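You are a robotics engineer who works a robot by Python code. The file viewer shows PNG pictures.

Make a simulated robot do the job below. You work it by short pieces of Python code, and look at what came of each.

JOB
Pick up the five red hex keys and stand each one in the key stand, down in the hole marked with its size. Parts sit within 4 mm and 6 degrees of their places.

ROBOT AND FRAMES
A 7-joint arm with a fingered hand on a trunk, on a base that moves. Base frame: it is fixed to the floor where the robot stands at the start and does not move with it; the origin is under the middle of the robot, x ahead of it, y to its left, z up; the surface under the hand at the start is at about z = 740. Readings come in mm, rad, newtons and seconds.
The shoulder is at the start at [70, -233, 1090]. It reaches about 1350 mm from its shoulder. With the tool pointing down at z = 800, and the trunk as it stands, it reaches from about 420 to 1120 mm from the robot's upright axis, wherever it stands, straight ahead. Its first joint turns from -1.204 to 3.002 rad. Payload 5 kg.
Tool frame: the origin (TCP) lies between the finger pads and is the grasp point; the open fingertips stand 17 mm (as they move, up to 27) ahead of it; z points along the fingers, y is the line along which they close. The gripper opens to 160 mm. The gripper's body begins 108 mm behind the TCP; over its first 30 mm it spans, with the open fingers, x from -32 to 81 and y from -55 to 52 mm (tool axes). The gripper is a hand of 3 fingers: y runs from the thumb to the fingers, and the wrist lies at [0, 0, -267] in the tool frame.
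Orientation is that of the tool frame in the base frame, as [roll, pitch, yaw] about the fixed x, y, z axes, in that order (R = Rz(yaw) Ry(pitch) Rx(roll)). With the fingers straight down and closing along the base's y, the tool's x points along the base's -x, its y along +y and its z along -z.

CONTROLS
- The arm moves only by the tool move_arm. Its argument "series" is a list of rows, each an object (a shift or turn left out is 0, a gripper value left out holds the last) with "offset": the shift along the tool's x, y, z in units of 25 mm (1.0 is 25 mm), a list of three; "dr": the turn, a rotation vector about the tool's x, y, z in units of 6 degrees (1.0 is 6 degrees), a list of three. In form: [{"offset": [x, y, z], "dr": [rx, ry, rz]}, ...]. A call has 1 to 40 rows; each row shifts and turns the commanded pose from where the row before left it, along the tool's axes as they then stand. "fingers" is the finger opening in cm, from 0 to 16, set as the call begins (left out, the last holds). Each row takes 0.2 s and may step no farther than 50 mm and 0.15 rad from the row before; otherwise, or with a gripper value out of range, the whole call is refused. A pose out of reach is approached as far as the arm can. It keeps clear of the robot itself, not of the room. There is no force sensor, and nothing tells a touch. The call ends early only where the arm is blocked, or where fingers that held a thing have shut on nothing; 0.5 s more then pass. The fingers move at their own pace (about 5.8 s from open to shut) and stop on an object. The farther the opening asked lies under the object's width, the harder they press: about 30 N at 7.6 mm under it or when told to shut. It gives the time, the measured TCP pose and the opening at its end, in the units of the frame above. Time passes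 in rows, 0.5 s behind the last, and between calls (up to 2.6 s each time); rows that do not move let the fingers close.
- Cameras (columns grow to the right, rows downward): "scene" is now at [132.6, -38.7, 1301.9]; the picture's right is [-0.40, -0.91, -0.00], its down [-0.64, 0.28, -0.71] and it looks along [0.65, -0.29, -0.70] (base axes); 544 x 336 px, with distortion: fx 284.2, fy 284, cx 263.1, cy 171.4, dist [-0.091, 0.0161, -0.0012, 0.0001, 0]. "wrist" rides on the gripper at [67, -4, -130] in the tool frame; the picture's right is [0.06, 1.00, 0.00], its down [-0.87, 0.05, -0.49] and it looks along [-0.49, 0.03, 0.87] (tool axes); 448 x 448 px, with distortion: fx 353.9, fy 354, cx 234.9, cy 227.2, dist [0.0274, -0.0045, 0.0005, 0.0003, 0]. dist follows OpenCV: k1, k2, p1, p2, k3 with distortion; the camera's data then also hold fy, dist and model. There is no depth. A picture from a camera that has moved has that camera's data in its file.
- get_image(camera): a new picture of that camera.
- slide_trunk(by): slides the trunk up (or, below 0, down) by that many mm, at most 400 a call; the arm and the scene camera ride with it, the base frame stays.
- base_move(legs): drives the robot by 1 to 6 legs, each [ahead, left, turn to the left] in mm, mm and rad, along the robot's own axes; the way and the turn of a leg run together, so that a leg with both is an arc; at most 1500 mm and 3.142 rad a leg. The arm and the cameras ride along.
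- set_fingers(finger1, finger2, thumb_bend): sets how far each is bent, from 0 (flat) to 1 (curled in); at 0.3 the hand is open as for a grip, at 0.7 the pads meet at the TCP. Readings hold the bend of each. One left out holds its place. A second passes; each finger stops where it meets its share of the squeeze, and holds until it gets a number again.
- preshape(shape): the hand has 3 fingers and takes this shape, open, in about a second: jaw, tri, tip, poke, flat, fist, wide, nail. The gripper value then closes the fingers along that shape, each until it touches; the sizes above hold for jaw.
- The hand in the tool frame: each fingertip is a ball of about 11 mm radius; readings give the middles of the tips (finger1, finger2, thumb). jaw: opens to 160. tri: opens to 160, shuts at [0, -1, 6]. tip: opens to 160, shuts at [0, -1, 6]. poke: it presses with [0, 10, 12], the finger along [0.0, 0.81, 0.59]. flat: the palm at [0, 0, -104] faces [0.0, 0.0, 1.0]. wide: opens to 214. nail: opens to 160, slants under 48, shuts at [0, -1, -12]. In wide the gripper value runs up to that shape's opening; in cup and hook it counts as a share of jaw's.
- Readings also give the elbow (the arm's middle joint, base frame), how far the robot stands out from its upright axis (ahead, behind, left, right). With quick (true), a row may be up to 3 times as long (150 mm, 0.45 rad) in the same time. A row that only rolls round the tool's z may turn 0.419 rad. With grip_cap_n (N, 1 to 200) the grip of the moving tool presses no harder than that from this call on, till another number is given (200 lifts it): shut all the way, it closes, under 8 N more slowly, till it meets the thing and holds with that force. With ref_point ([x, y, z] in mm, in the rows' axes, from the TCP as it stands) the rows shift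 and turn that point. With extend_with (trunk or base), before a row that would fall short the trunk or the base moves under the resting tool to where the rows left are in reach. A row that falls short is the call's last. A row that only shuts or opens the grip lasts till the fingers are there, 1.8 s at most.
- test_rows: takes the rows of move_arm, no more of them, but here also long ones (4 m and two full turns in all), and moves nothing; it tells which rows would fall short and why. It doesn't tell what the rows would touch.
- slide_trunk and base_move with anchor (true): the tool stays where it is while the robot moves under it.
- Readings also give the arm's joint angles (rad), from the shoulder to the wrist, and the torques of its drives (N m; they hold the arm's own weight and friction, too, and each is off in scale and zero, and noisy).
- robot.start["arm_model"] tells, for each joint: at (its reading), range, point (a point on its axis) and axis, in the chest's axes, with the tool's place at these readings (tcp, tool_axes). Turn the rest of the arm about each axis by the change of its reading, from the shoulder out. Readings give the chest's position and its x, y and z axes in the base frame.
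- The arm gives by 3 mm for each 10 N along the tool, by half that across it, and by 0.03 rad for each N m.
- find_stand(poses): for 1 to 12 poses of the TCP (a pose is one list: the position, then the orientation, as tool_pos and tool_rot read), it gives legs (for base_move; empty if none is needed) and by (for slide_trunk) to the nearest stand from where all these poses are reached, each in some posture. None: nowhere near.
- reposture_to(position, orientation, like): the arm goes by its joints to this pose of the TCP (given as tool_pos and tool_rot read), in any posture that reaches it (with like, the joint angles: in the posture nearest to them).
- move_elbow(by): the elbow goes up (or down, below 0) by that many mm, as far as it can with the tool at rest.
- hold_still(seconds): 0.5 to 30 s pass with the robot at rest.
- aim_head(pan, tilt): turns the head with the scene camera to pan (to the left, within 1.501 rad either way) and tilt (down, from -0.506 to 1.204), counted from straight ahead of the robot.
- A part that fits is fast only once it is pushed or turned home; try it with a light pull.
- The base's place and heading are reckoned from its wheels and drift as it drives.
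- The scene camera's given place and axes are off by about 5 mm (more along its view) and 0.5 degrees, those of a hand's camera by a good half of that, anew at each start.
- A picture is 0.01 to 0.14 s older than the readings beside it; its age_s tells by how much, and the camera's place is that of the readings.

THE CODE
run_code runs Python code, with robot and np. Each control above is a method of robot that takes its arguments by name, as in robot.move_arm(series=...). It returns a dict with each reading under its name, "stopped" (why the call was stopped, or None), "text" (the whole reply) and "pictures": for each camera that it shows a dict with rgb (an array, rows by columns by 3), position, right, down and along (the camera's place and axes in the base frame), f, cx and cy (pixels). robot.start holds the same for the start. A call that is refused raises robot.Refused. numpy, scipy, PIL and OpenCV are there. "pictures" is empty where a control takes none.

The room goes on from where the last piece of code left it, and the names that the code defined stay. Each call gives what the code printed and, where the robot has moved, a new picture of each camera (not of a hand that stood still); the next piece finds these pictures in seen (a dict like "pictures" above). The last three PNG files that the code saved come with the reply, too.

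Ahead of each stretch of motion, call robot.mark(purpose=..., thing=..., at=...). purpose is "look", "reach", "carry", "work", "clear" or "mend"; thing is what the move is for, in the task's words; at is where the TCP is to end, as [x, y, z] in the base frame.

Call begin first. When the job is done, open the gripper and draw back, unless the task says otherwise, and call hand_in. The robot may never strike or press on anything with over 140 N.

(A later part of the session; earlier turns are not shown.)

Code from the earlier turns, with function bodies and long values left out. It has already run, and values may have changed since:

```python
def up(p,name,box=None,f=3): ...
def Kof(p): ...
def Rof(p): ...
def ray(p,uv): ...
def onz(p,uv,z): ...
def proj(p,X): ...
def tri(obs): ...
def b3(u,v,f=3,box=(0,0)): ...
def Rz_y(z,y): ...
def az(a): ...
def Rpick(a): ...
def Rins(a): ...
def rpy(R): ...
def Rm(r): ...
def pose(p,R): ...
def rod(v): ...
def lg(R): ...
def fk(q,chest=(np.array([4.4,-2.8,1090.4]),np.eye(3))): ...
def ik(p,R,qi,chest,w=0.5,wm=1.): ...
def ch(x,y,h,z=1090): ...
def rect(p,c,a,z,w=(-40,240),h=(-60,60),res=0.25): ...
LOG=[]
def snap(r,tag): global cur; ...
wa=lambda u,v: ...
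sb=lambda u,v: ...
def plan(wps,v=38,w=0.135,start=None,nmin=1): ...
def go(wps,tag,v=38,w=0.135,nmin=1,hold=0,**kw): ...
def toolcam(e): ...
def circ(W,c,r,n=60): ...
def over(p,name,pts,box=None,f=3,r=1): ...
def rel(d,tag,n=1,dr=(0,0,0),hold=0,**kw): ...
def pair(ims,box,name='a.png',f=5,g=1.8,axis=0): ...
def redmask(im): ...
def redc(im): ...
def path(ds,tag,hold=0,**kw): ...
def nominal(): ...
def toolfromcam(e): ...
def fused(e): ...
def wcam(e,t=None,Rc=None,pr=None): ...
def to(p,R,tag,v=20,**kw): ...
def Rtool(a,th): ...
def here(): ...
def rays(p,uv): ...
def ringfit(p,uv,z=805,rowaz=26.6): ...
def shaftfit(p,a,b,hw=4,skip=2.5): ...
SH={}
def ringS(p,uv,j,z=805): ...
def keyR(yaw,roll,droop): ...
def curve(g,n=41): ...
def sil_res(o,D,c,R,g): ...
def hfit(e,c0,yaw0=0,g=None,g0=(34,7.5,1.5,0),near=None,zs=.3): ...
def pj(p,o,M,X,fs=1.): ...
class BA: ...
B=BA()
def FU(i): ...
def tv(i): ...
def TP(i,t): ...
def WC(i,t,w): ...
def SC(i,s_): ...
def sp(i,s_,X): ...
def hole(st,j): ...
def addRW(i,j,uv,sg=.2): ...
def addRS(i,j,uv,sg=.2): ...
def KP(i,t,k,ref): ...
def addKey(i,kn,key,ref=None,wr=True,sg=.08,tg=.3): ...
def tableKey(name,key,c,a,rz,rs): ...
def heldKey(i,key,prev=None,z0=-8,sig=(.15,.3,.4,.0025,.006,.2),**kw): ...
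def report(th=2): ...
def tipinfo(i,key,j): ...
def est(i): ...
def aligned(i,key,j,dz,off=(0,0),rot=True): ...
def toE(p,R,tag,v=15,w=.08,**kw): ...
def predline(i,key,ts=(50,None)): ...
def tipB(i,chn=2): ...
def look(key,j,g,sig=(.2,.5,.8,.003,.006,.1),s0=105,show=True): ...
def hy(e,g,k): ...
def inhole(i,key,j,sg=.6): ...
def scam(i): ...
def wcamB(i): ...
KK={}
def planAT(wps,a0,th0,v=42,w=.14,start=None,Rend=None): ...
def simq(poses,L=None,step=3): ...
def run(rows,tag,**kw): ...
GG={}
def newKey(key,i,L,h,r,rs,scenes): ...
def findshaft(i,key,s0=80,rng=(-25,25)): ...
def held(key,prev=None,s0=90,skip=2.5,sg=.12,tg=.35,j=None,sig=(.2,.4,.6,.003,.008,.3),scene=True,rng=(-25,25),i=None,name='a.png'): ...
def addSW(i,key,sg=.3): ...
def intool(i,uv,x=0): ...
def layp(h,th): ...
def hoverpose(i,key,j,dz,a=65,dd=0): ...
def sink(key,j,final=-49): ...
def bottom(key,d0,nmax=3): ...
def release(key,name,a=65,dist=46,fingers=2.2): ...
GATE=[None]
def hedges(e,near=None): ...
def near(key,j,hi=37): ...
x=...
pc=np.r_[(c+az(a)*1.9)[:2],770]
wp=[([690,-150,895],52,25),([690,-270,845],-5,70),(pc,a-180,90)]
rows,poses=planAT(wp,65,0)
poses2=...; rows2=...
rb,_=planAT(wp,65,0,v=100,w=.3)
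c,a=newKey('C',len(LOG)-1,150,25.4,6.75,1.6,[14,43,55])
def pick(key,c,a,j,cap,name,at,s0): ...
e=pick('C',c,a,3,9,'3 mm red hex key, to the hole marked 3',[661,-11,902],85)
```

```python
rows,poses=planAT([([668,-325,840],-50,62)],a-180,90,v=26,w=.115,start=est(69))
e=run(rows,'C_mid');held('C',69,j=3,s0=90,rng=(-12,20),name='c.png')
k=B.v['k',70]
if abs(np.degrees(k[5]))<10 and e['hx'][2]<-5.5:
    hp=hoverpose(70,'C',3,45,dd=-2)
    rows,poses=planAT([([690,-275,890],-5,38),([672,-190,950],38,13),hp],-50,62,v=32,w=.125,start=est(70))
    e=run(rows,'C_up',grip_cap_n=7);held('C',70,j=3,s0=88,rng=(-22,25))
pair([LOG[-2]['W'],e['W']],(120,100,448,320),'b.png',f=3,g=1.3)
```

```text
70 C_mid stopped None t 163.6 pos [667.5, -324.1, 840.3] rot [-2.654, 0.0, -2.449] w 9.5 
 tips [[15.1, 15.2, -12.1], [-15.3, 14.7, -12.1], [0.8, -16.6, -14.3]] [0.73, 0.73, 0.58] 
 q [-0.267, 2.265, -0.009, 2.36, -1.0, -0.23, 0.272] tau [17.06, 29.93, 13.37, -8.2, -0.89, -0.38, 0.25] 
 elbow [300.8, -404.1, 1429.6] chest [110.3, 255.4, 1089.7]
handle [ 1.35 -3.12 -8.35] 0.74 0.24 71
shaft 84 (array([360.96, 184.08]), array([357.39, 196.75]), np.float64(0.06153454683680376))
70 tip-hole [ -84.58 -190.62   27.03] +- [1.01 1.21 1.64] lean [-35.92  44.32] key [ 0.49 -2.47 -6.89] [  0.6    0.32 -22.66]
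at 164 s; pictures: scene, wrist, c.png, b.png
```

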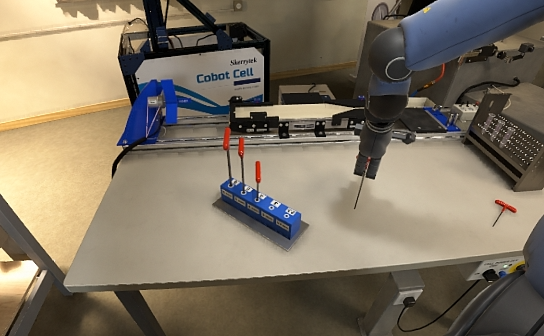

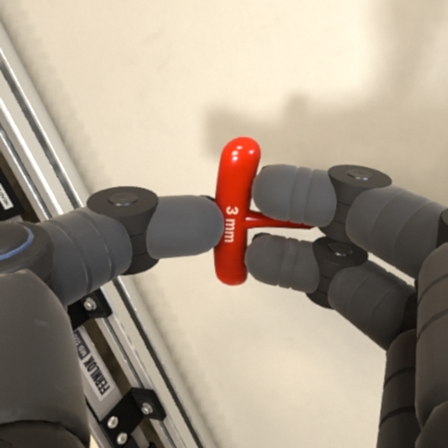

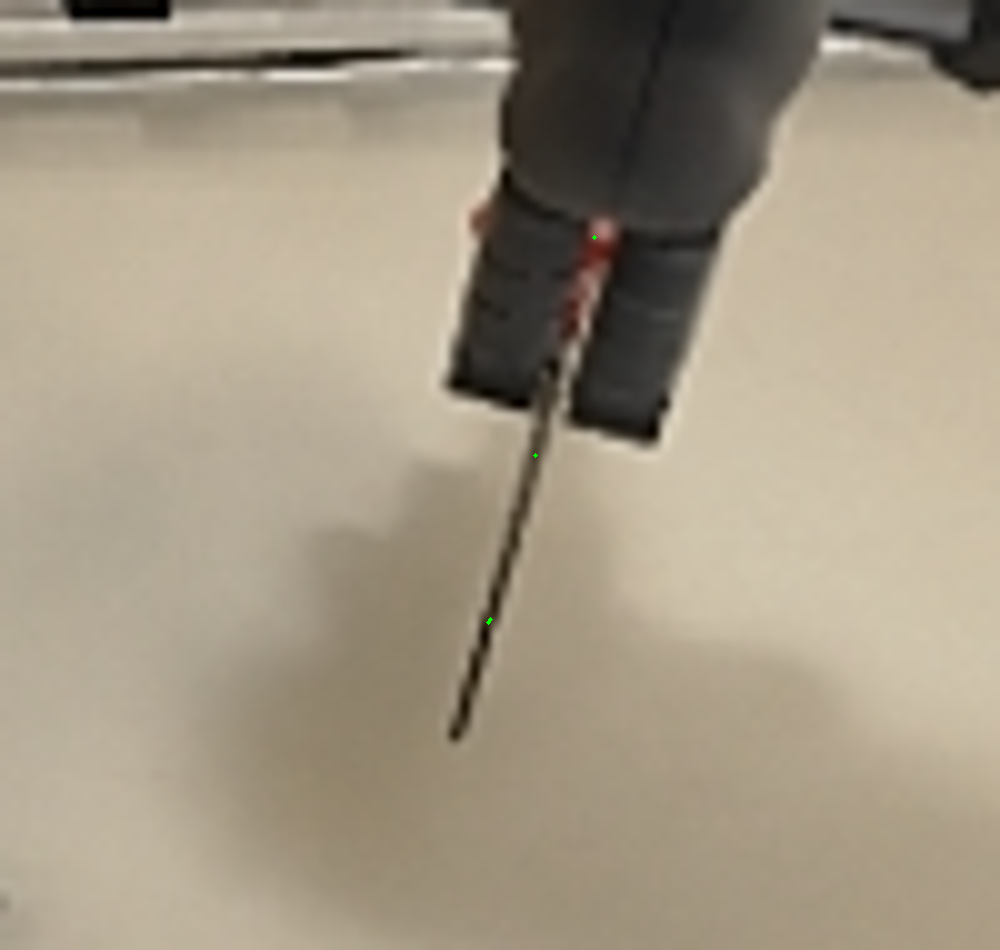

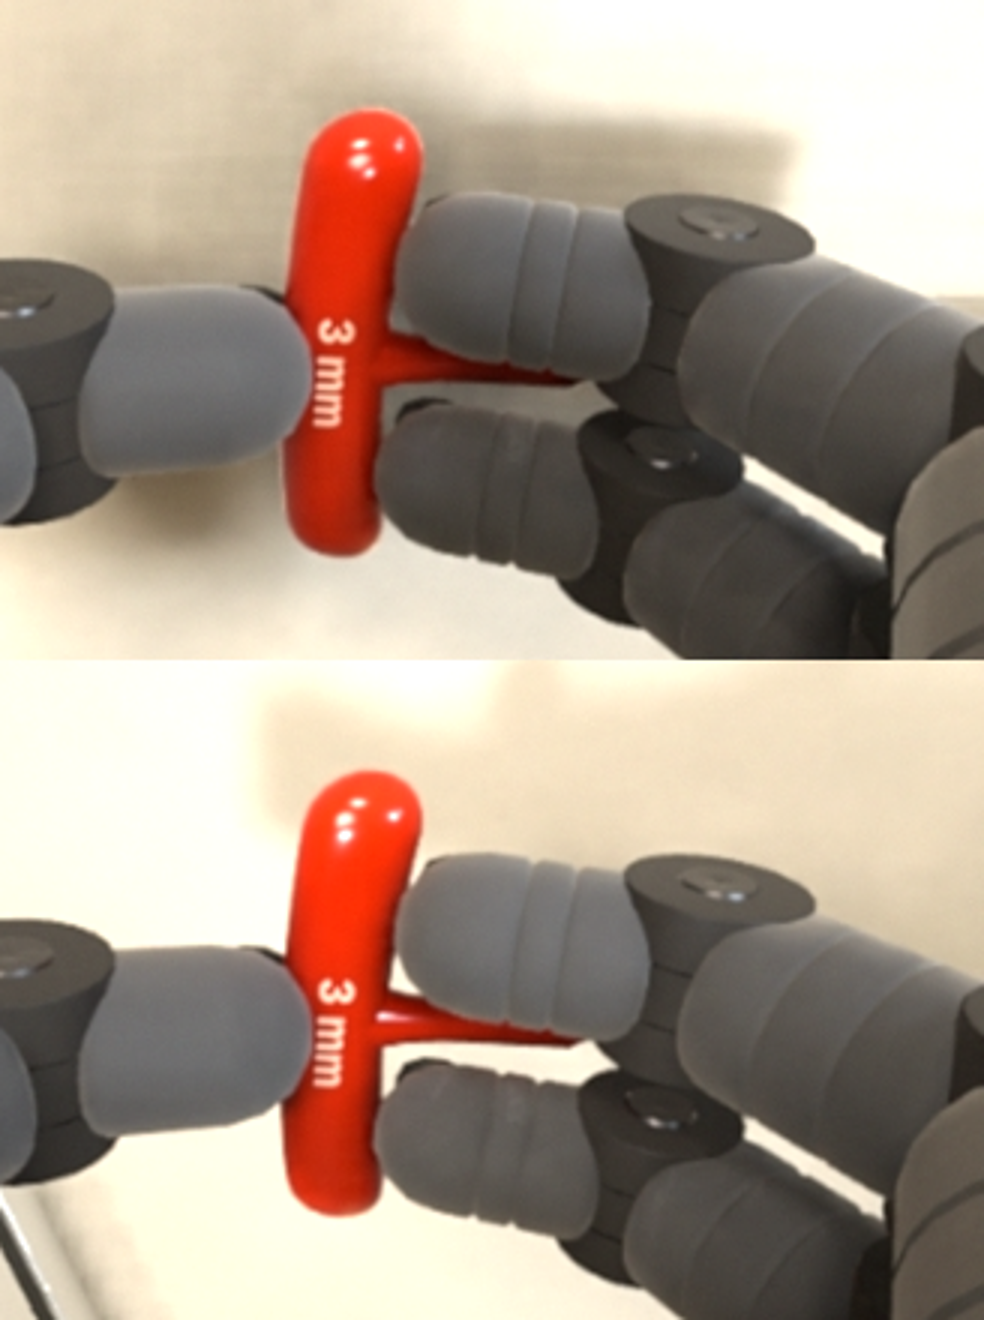

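```python
SH[70]=shaftfit(e['S'],(361,184),(354,208.8),hw=3.2);B.v['k',70][5]=.02;addKey(70,('k',70),'C',wr=False,sg=.12);B.solve(3);tipinfo(70,'C',3)
hp=hoverpose(70,'C',3,45,dd=-2)
rows,poses=planAT([([690,-275,890],-5,38),([672,-190,950],38,13),hp],-50,62,v=32,w=.125,start=est(70))
e=run(rows,'C_up',grip_cap_n=7);held('C',70,j=3,s0=88,rng=(-22,25))
pair([LOG[-2]['W'],e['W']],(120,100,448,320),'b.png',f=3,g=1.3)
```

```text
70 tip-hole [ -73.93 -204.91  -31.35] +- [1.86 2.29 3.23] lean [-31.67  38.8 ] key [ 0.5  -2.56 -7.28] [ 0.46 -0.07  1.07]
71 C_up stopped None t 168.7 pos [660.7, -12.3, 1000.5] rot [-1.553, 0.005, -0.433] w 9.6 
 tips [[15.1, 15.2, -12.1], [-15.3, 14.7, -12.1], [0.8, -16.6, -14.3]] [0.73, 0.73, 0.58] 
 q [0.674, 1.751, -1.038, 2.386, 0.281, 0.49, -1.742] tau [6.69, 29.6, 17.58, 0.55, 3.21, 0.32, 0.21] 
 elbow [145.0, -529.0, 1157.4] chest [109.5, 252.8, 1088.9]
handle [ 1.34 -3.18 -8.58] 1.18 0.28 76
shaft 94 (array([271.25, 172.87]), array([270.33, 193.95]), np.float64(0.0409592286994747))
71 tip-hole [-0.31  1.9  46.67] +- [0.65 0.43 1.29] lean [-0.37  1.13] key [ 0.52 -2.6  -7.42] [ 0.57 -0.07 -0.12]
at 169 s; pictures: scene, wrist, a.png, b.png
```

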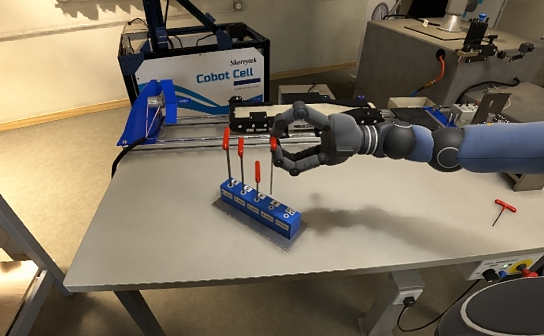

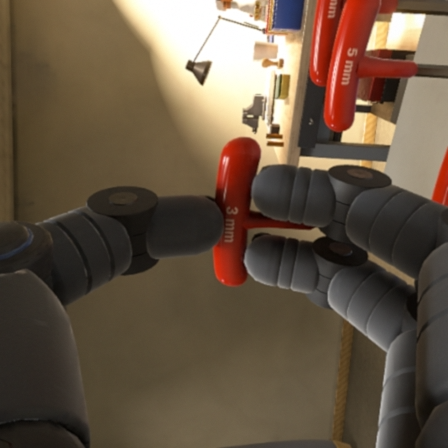

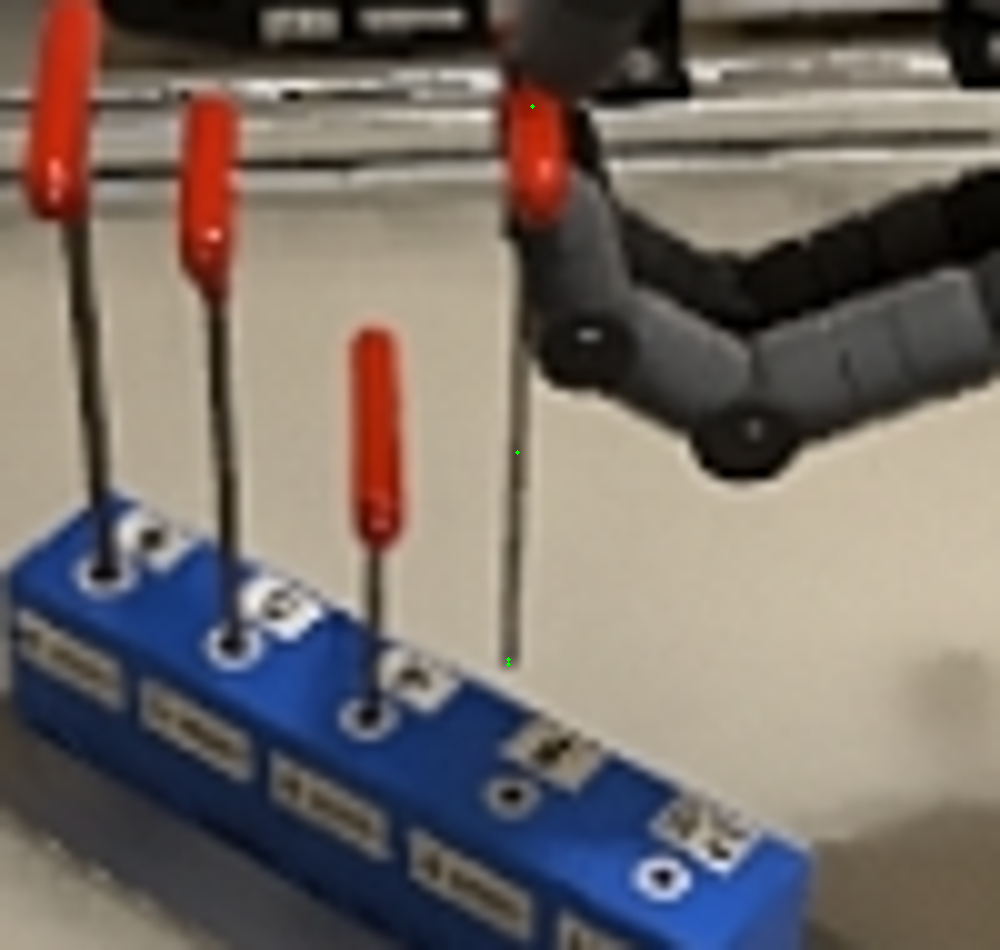

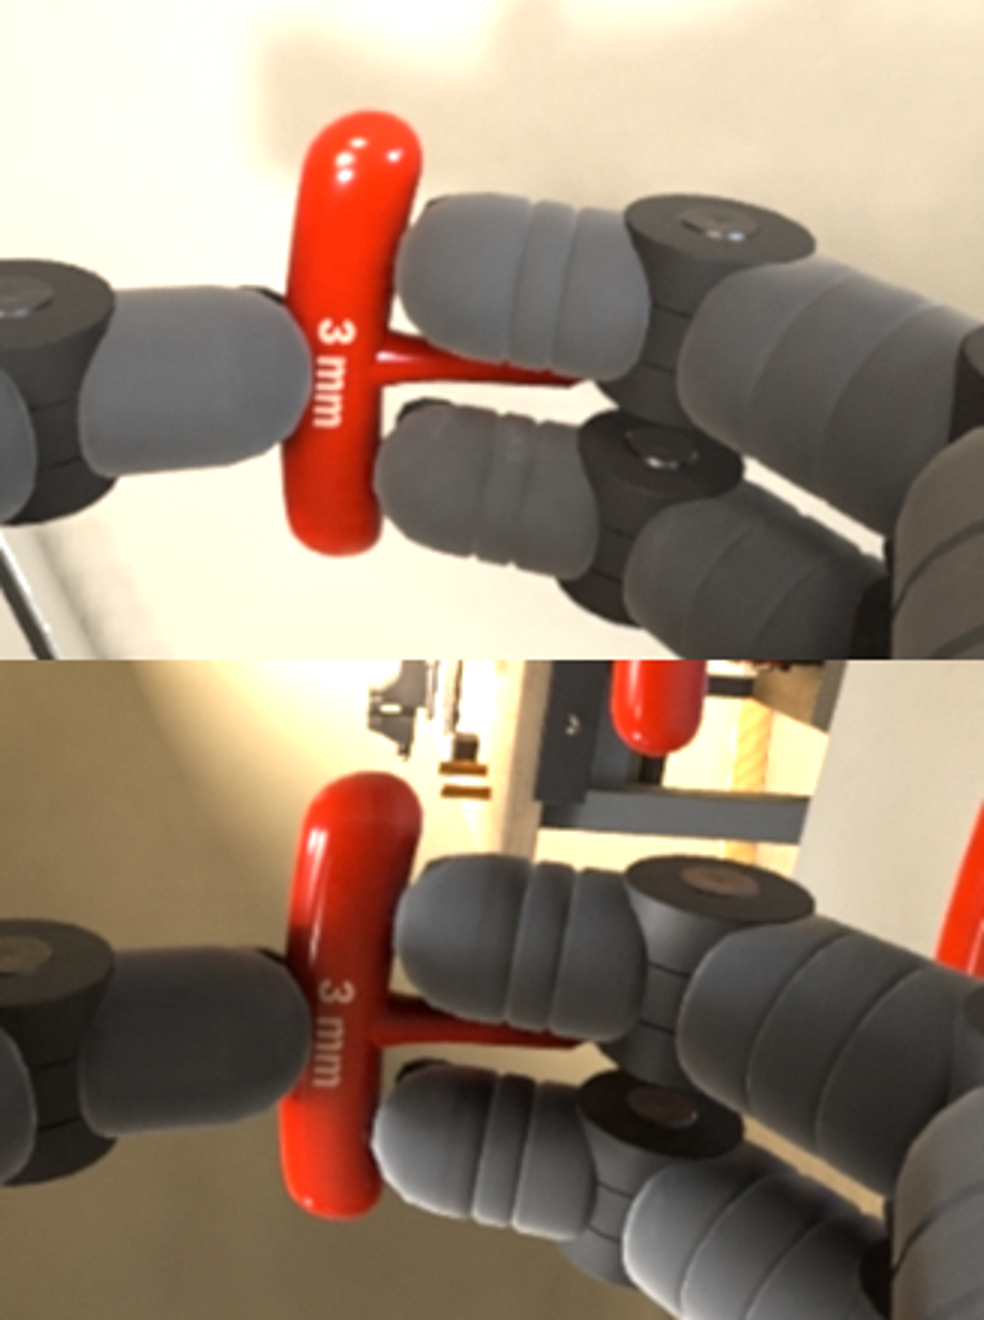

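```python
GATE[0]=LOG[71]['hx']
e=toE(*aligned(71,'C',3,3.5),'C_al');r=near('C',3)
```

```text
72 C_al stopped None t 170.1 pos [661.2, -10.5, 953.7] rot [-1.57, -0.02, -0.435] w 9.6 
 tips [[15.1, 15.2, -12.1], [-15.3, 14.7, -12.1], [0.8, -16.6, -14.3]] [0.73, 0.73, 0.58] 
 q [0.628, 1.717, -1.075, 2.368, 0.276, 0.49, -1.848] tau [7.75, 30.81, 17.32, 2.1, 3.11, 0.58, 0.28] 
 elbow [159.4, -535.0, 1140.2] chest [109.6, 252.8, 1088.9]
 fused [661.58 -10.78 953.96] err [ 1.32  0.02 -3.06] [-4.37 -7.52 -0.2 ]
handle [ 1.33 -3.26 -8.47] 1.38
72 tip-hole [ 2.56 -0.18  0.51] +- [0.72 0.56 1.36] lean [ 0.47 -0.14] key [ 0.49 -2.62 -7.32] [ 0.58 -0.06 -0.01]
72 tip-hole [ 2.61 -0.21  0.46] +- [0.73 0.57 1.37] lean [ 0.49 -0.16] key [ 0.48 -2.58 -7.3 ] [ 0.56 -0.06 -0.02]
at 170 s; pictures: scene, wrist, a.png, b.png
```

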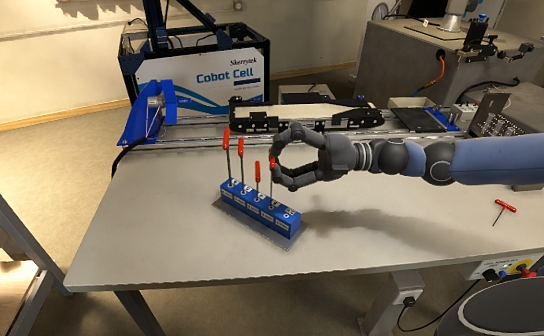

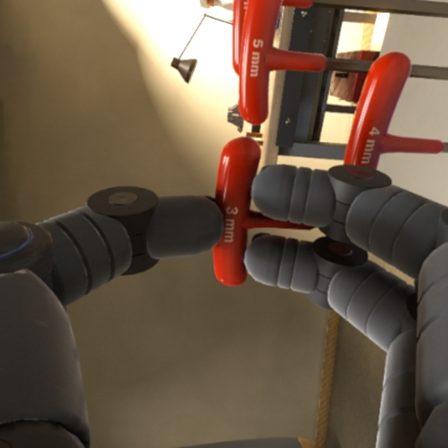

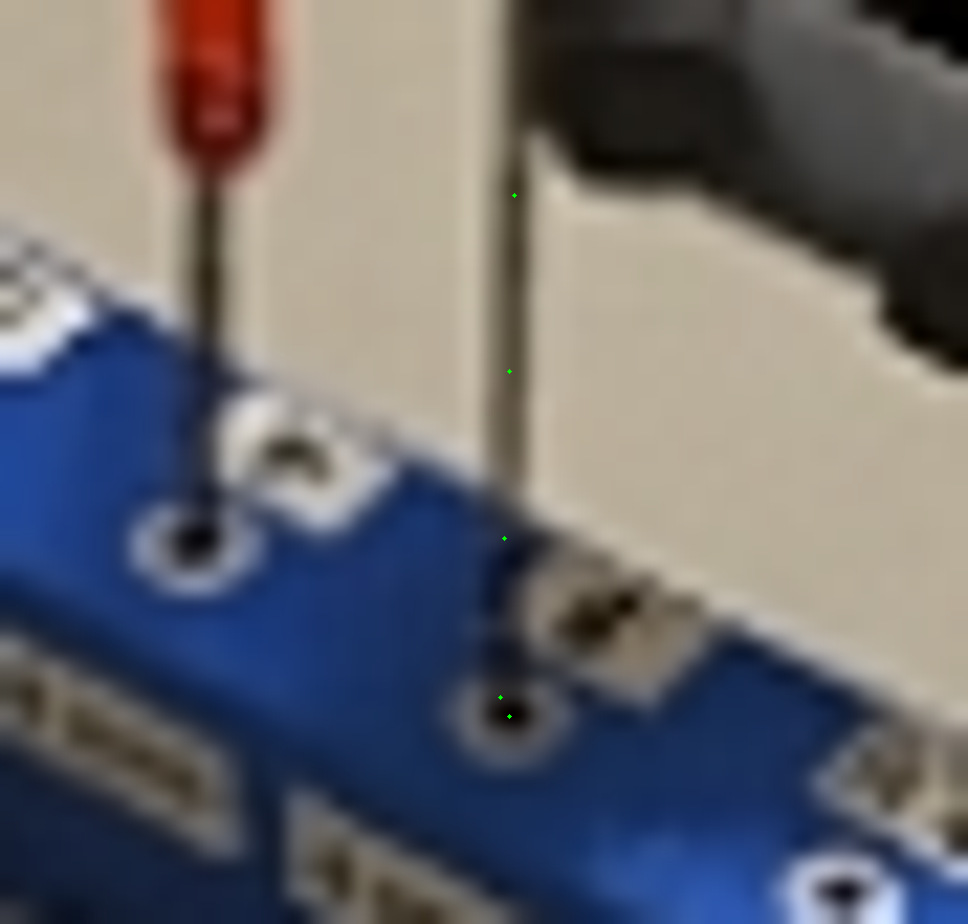

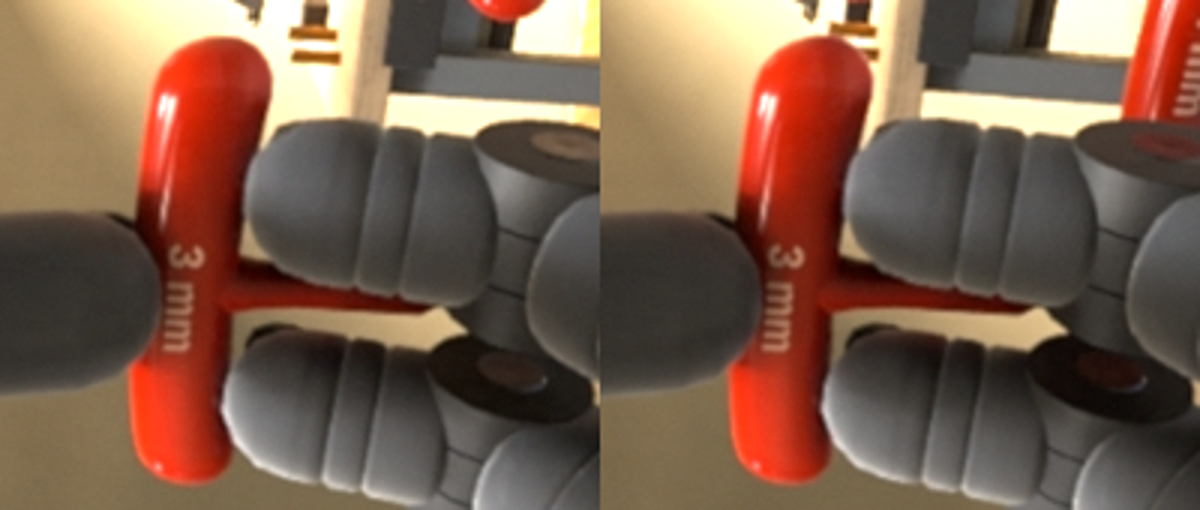

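```python
e=path([[-2.4,.2,.4]],'C_al2');r=near('C',3)
```

```text
73 C_al2 stopped None t 170.7 pos [657.8, -10.7, 956.1] rot [-1.572, -0.02, -0.435] w 9.6 
 tips [[15.1, 15.2, -12.1], [-15.3, 14.7, -12.1], [0.8, -16.6, -14.3]] [0.73, 0.73, 0.58] 
 q [0.627, 1.724, -1.077, 2.372, 0.279, 0.49, -1.848] tau [6.74, 30.43, 18.14, 1.61, 2.96, 0.55, 0.3] 
 elbow [154.0, -536.4, 1143.2] chest [109.5, 252.8, 1088.9]
 cam [ 664.7 -156.5  962.2] [  67.81   -4.59 -129.32]
handle [ 1.37 -3.21 -8.61] 1.15
73 tip-hole [-0.79 -1.38  2.76] +- [0.73 0.55 1.37] lean [ 0.32 -0.53] key [ 0.51 -2.61 -7.45] [ 0.58 -0.05 -0.26]
73 tip-hole [-0.76 -1.4   2.71] +- [0.74 0.56 1.41] lean [ 0.33 -0.54] key [ 0.5  -2.57 -7.45] [ 0.56 -0.05 -0.27]
at 171 s; pictures: scene, wrist, a.png, b.png
```

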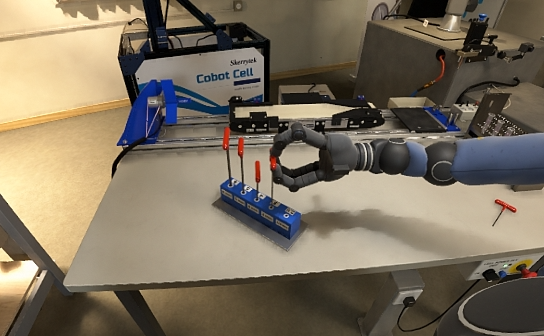

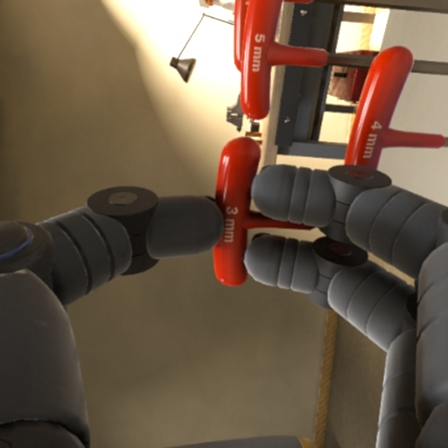

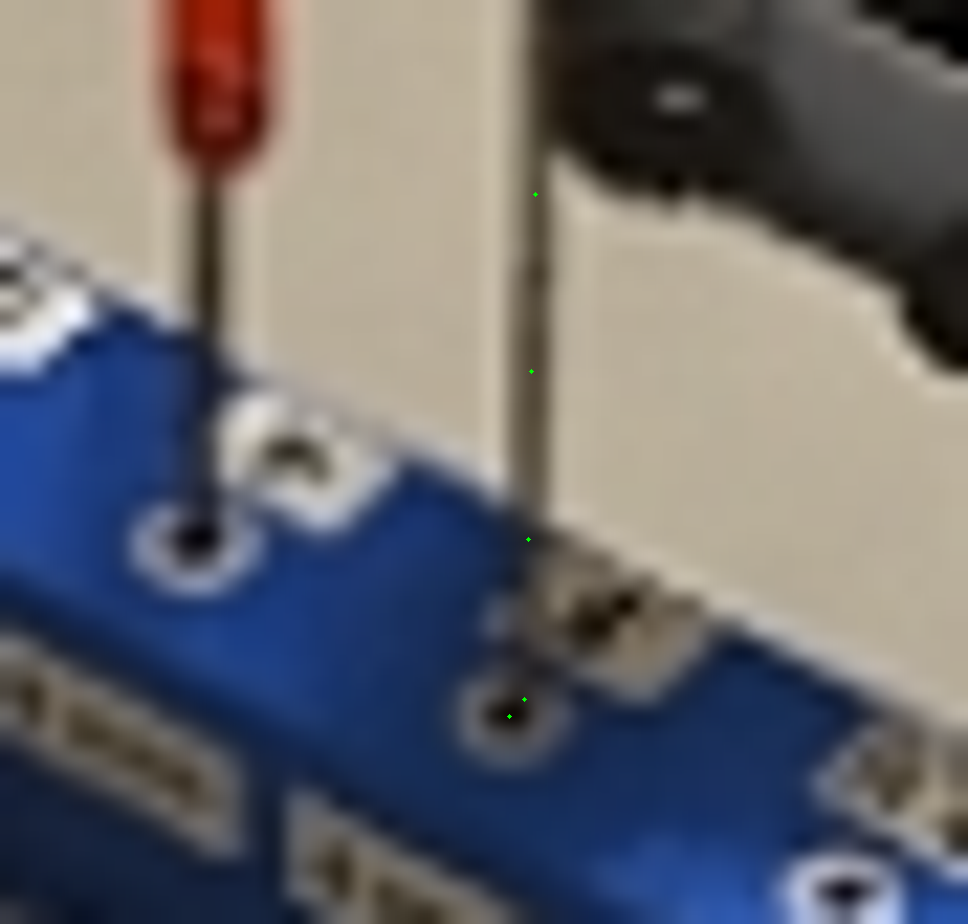

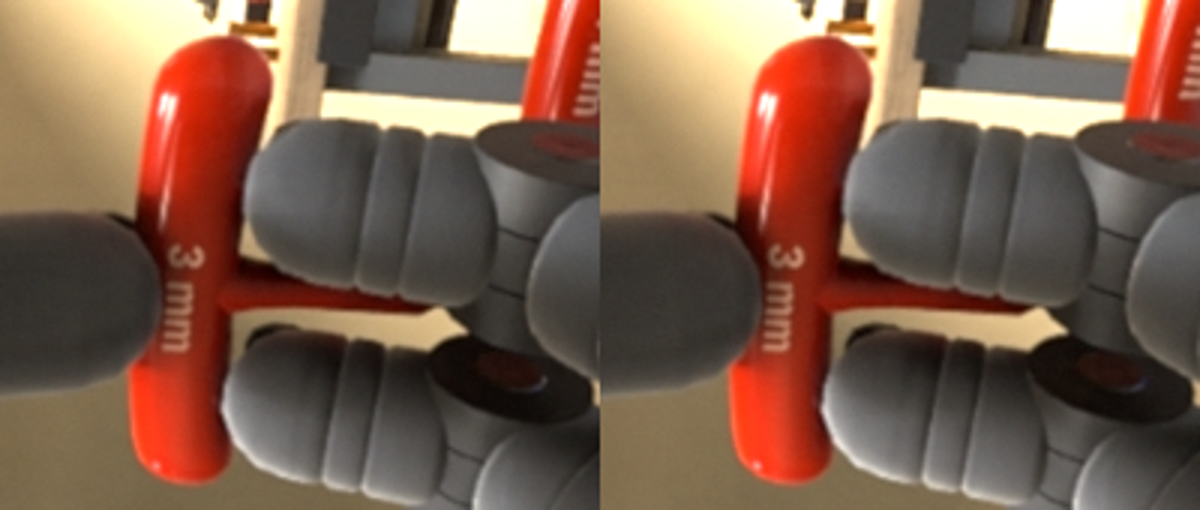

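```python
e=path([[.6,1.2,-.8]],'C_al3');r=near('C',3)
```

```text
74 C_al3 stopped None t 171.2 pos [659.8, -8.9, 953.9] rot [-1.57, -0.02, -0.435] w 9.6 
 tips [[15.1, 15.2, -12.1], [-15.3, 14.7, -12.1], [0.8, -16.6, -14.3]] [0.73, 0.73, 0.58] 
 q [0.627, 1.719, -1.075, 2.37, 0.276, 0.489, -1.85] tau [6.96, 31.97, 17.91, 1.3, 3.17, 0.6, 0.26] 
 elbow [157.1, -534.4, 1136.6] chest [109.6, 252.8, 1088.8]
 cam [ 665.6 -155.1  958.2] [  66.94   -3.07 -130.14]
handle [ 1.31 -3.21 -8.51] 1.18
74 tip-hole [ 0.39 -0.82 -0.31] +- [0.75 0.57 1.38] lean [ 0.18 -1.03] key [ 0.47 -2.6  -7.31] [ 0.57 -0.05 -0.88]
74 tip-hole [ 0.43 -0.85 -0.38] +- [0.76 0.58 1.43] lean [ 0.2  -1.04] key [ 0.47 -2.54 -7.31] [ 0.55 -0.05 -0.89]
at 171 s; pictures: scene, wrist, a.png, b.png
```

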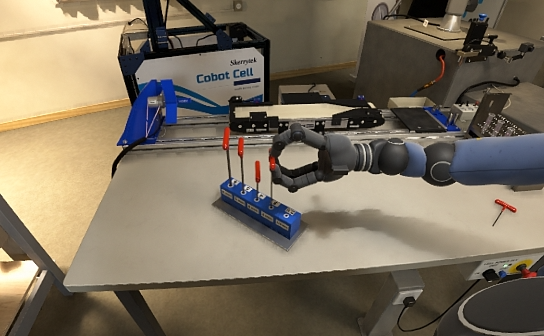

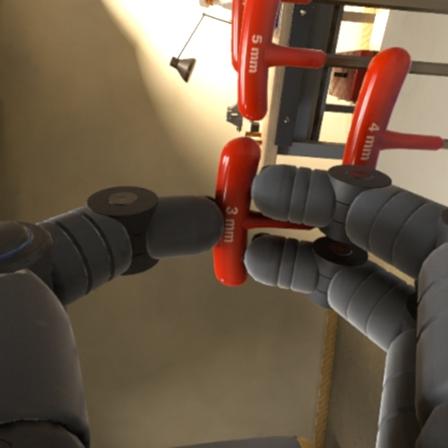

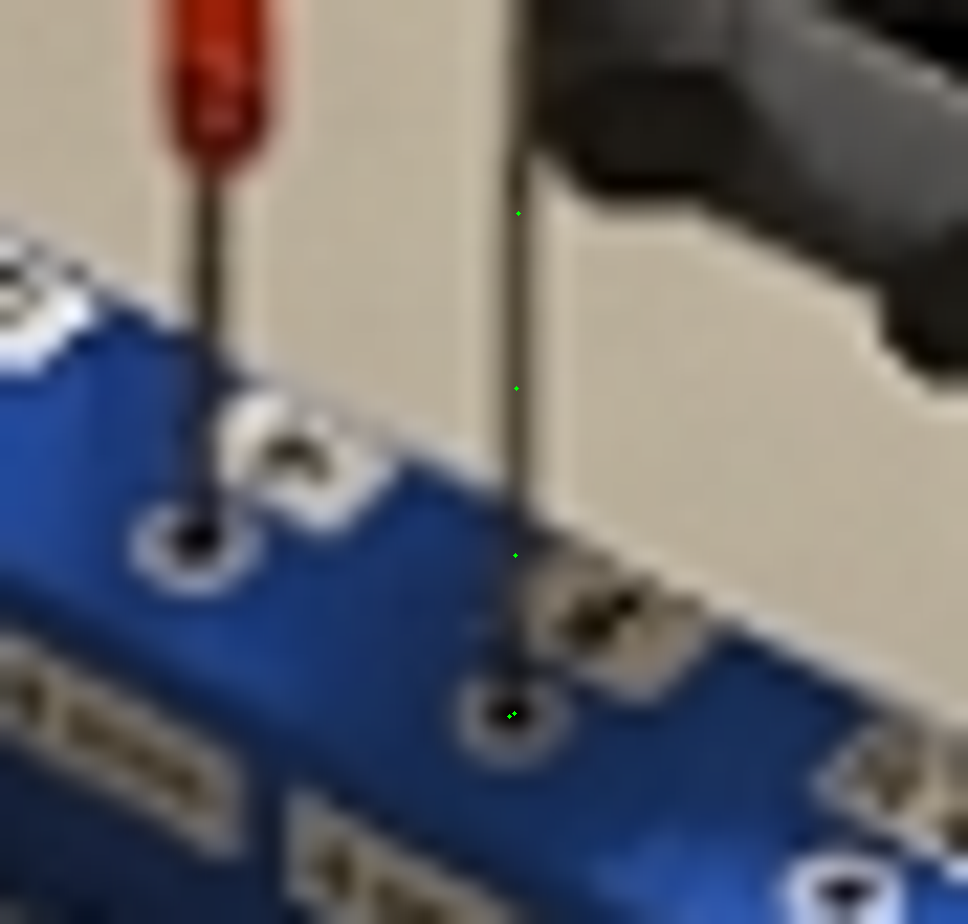

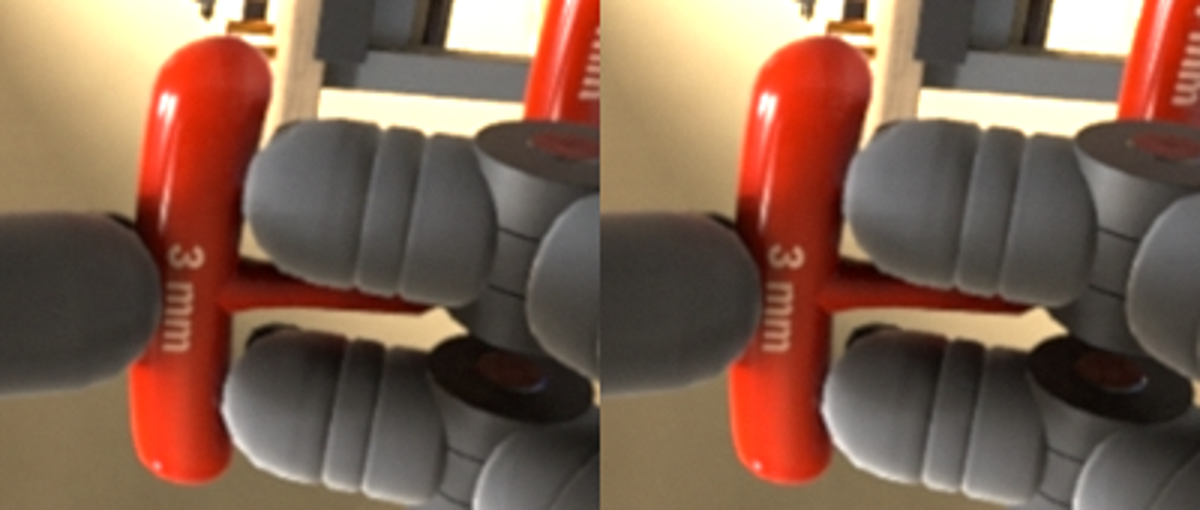

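```python
import inspect
e=LOG[-1];t0=e['r']['joint torques'][4]; e=path([[0,.3,-2],[0,0,-2]],'C_in1'); r=near('C',3)
print(t0,e['r']['joint torques'][4],r)
```

```text
75 C_in1 stopped None t 172.0 pos [659.2, -8.8, 949.4] rot [-1.57, -0.02, -0.435] w 9.6 
 tips [[15.1, 15.2, -12.1], [-15.3, 14.7, -12.1], [0.8, -16.6, -14.3]] [0.73, 0.73, 0.58] 
 q [0.621, 1.717, -1.08, 2.37, 0.279, 0.49, -1.859] tau [6.83, 31.94, 17.95, 1.96, 3.11, 0.61, 0.33] 
 elbow [160.0, -531.9, 1140.0] chest [109.6, 252.7, 1088.9]
 cam [ 664.7 -155.1  956.4] [  66.77   -5.77 -130.35]
handle [ 1.35 -3.22 -8.52] 1.19
75 tip-hole [-0.44 -0.42 -3.56] +- [0.76 0.59 1.38] lean [ 0.24 -0.75] key [ 0.52 -2.6  -7.52] [ 0.57 -0.04 -0.53]
75 tip-hole [-0.4  -0.42 -3.65] +- [0.77 0.6  1.46] lean [ 0.26 -0.75] key [ 0.49 -2.52 -7.54] [ 0.55 -0.03 -0.52]
3.17 3.11 [-0.4  -0.42 -3.65  0.26 -0.75]
at 172 s; pictures: scene, wrist, a.png, b.png
```

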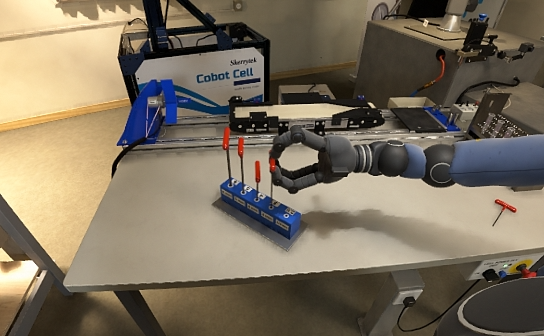

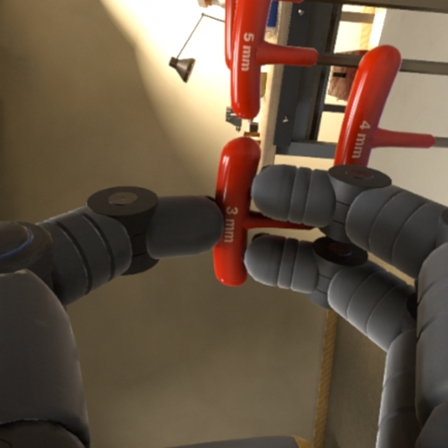

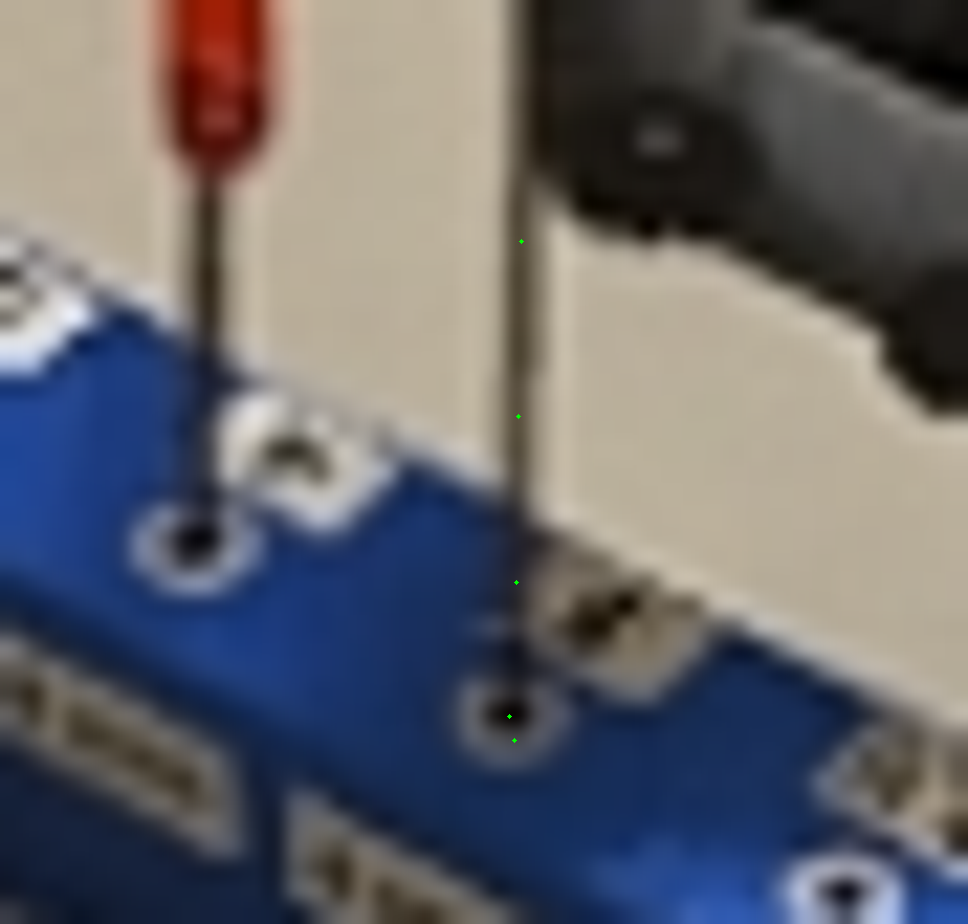

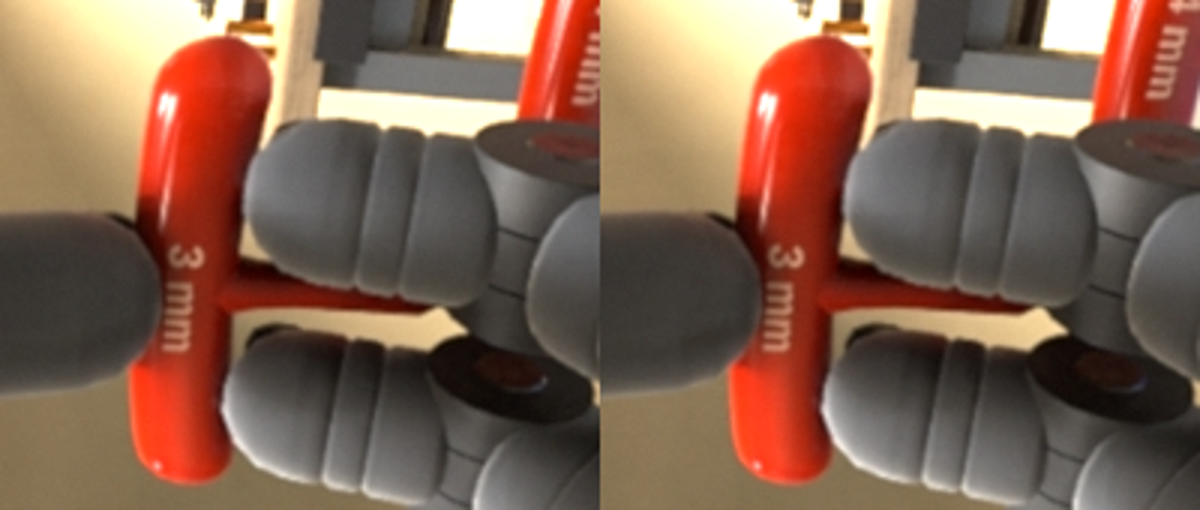

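```python
e=sink('C',3)
```

```text
76 C_in2 stopped None t 172.9 pos [660.6, -11.8, 945.9] rot [-1.563, -0.008, -0.435] w 9.6 
 tips [[15.1, 15.2, -12.1], [-15.3, 14.7, -12.1], [0.8, -16.6, -14.3]] [0.73, 0.73, 0.58] 
 q [0.614, 1.712, -1.089, 2.361, 0.293, 0.497, -1.857] tau [7.41, 32.17, 17.69, 2.37, 3.06, 0.67, 0.2] 
 elbow [161.0, -532.1, 1134.1] chest [109.6, 252.8, 1088.9]
 fused [660.87 -11.75 946.05] err [ 0.53 -1.07  0.92] [-0.12  0.97 -0.38]
handle [ 1.37 -3.22 -8.54] 1.23
76 tip-hole [ 0.4  -0.98 -7.49] +- [0.77 0.62 1.38] lean [-0.06  0.02] key [ 0.51 -2.59 -7.5 ] [ 0.57 -0.03 -0.5 ]
76 tip-hole [ 0.44 -0.98 -7.6 ] +- [0.78 0.64 1.48] lean [-0.03  0.02] key [ 0.48 -2.49 -7.53] [ 0.54 -0.03 -0.49]
77 C_in3 stopped None t 174.8 pos [659.6, -8.4, 904.1] rot [-1.563, -0.008, -0.435] w 9.6 
 tips [[15.1, 15.2, -12.1], [-15.3, 14.7, -12.1], [0.8, -16.6, -14.3]] [0.73, 0.73, 0.58] 
 q [0.572, 1.672, -1.126, 2.337, 0.304, 0.504, -1.932] tau [7.52, 32.61, 17.27, 2.83, 2.94, 0.77, 0.17] 
 elbow [175.0, -534.6, 1120.7] chest [109.6, 252.8, 1088.9]
 fused [659.06  -8.45 904.99] err [-1.45  2.05  0.43] [ 4.64 -0.33  0.44]
handle [-0.17 -3.41 -6.51] 0.0
no shaft
77 tip-hole [ -1.39   2.67 -48.27] +- [2.   4.14 1.38] lean [0.06 0.24] key [ 0.36 -2.85 -7.79] [ 0.56 -0.01 -0.23]
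77 tip-hole [ -1.39   2.73 -48.63] +- [2.01 4.14 1.49] lean [0.02 0.26] key [ 0.43 -2.48 -7.75] [ 0.61 -0.02 -0.23]
at 175 s; pictures: scene, wrist, a.png, b.png
```

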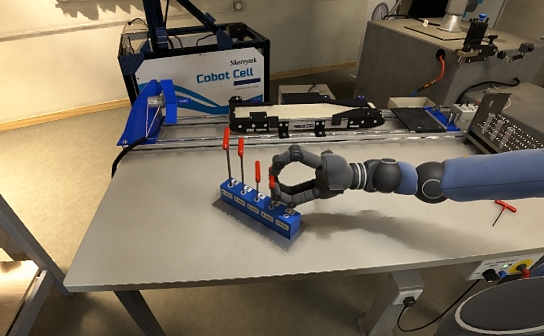

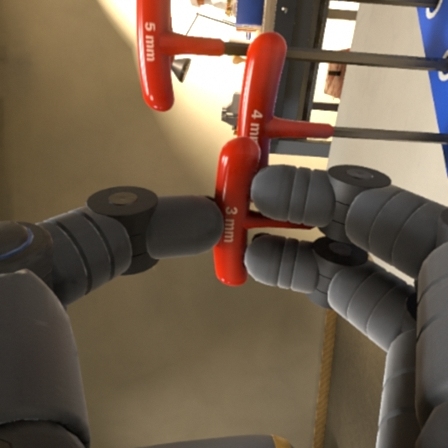

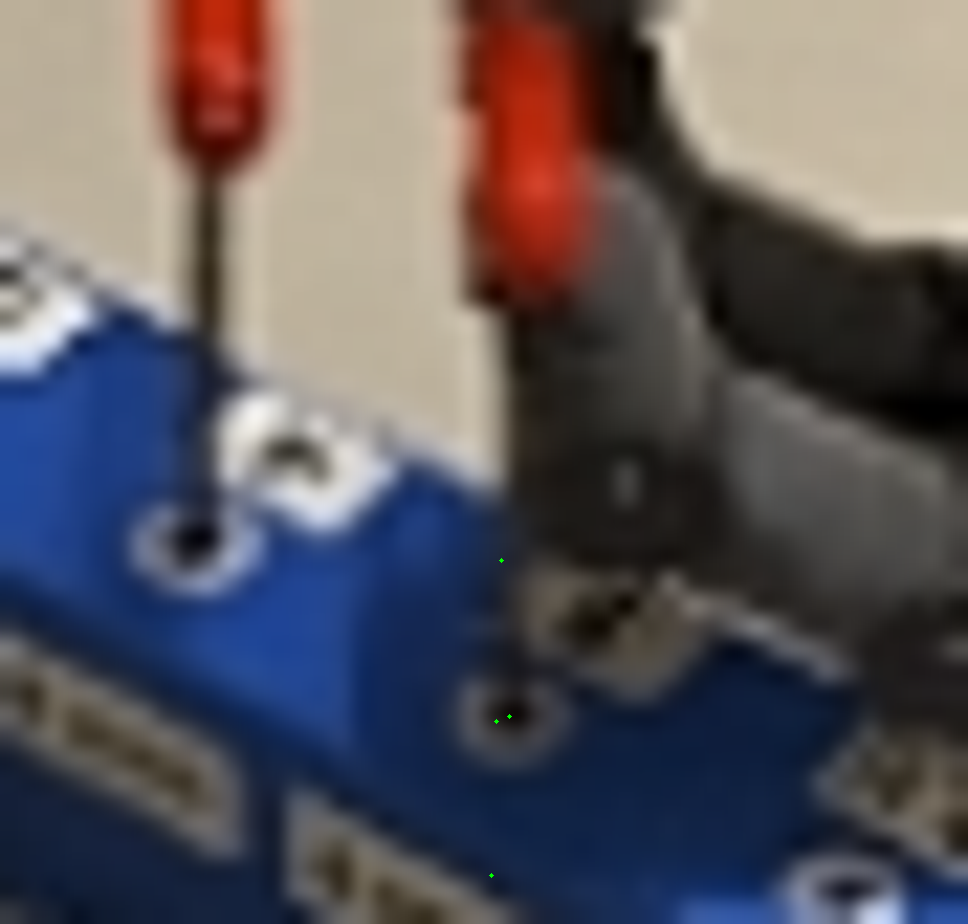

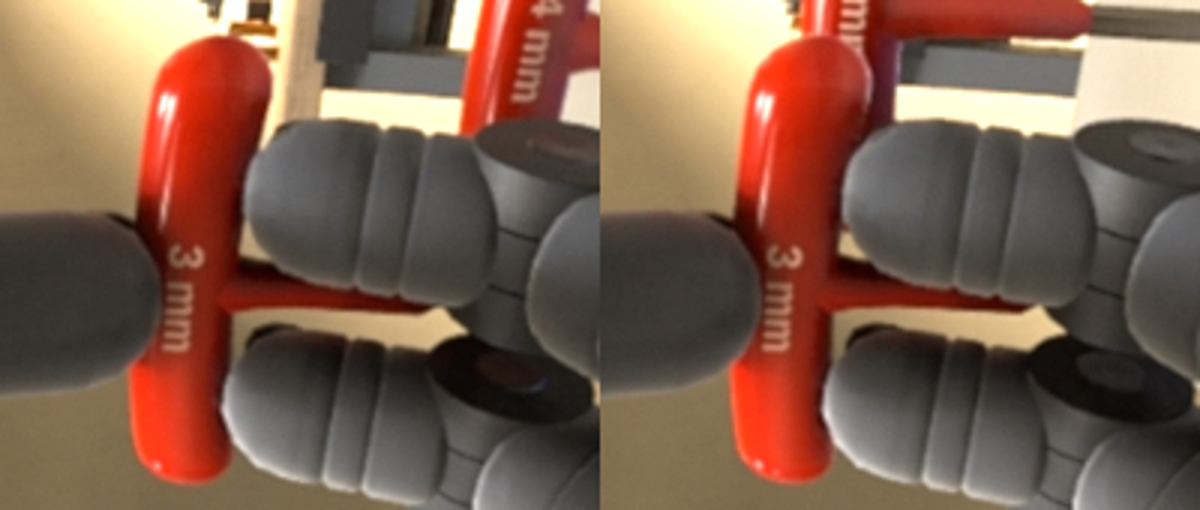

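```python
if bottom('C',48.5,2): e=release('C','3 mm red hex key',fingers=2.0)
else: print('no bottom yet')
```

```text
78 C_bot stopped None t 175.5 pos [660.0, -9.6, 901.9] rot [-1.563, -0.008, -0.435] w 9.5 
 tips [[15.6, 14.1, -12.4], [-14.7, 14.2, -12.3], [0.6, -17.6, -12.6]] [0.73, 0.73, 0.58] 
 q [0.569, 1.669, -1.127, 2.334, 0.305, 0.506, -1.937] tau [6.17, 32.56, 15.71, 2.39, 1.8, 0.5, 0.32] 
 elbow [172.1, -537.0, 1115.6] chest [109.4, 252.9, 1088.9]
 cam [ 664.9 -155.   906.3] [  65.75   -4.89 -129.76]
depth 51.34667865006202
79 C_rel stopped None t 178.5 pos [639.3, -49.9, 901.4] rot [-1.563, -0.008, -0.435] w 19.3 
 tips [[14.8, 20.3, -11.9], [-15.1, 19.6, -11.5], [0.0, -22.7, -12.4]] [0.71, 0.71, 0.55] 
 q [0.543, 1.752, -1.171, 2.311, 0.389, 0.606, -1.918] tau [5.91, 34.27, 16.25, 2.84, 2.84, 0.75, 0.26] 
 elbow [150.1, -533.0, 1153.8] chest [109.4, 252.7, 1088.9]
 cam [ 646.  -196.8  905.1] [  68.01   -4.17 -130.37]
at 179 s; pictures: scene, wrist
```

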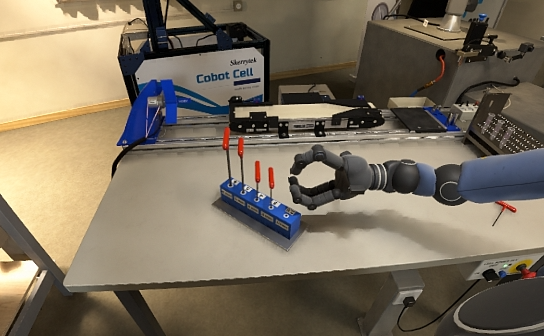

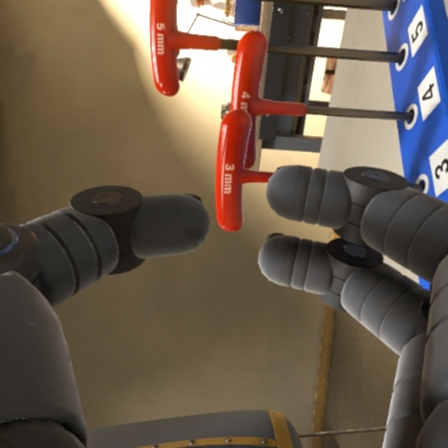

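```python
c,a=KK['E']
for i in range(len(LOG)):
    e=LOG[i]
    if 'W' in e and e['W'] is not None:
        W=e['W'];d=(c-np.array(W['position']))@np.array(W['along'])
        if d>0:
            uv=proj(W,c);uv=np.ravel(uv)
            if 0<uv[0]<448 and 0<uv[1]<448:print(i,e['tag'],uv,round(d),e['p'])
up(LOG[75]['S'],'a.png',(444,100,544,280),6)
print(LOG[66]['p'],LOG[66]['r']['joint angles'],LOG[51]['p'],LOG[51]['r']['joint angles'],KK)
```

```text
[ 650.5 -348.4  769.4] [-0.3, 2.101, -0.059, 2.075, -0.984, 0.262, 0.272] [ 719.8 -368.6  771.8] [2.304, 1.307, -2.365, 1.873, -1.445, 0.134, 2.241] {'B': (array([ 716.86, -367.12,  745.3 ]), -10.2), 'C': (array([ 651.48, -350.87,  745.5 ]), 111.0), 'D': (array([ 582. , -552.5,  745.8]), 113.5), 'E': (array([ 401.13, -648.79,  745.3 ]), np.float64(103.06578043440825))}
at 179 s; pictures: a.png
```

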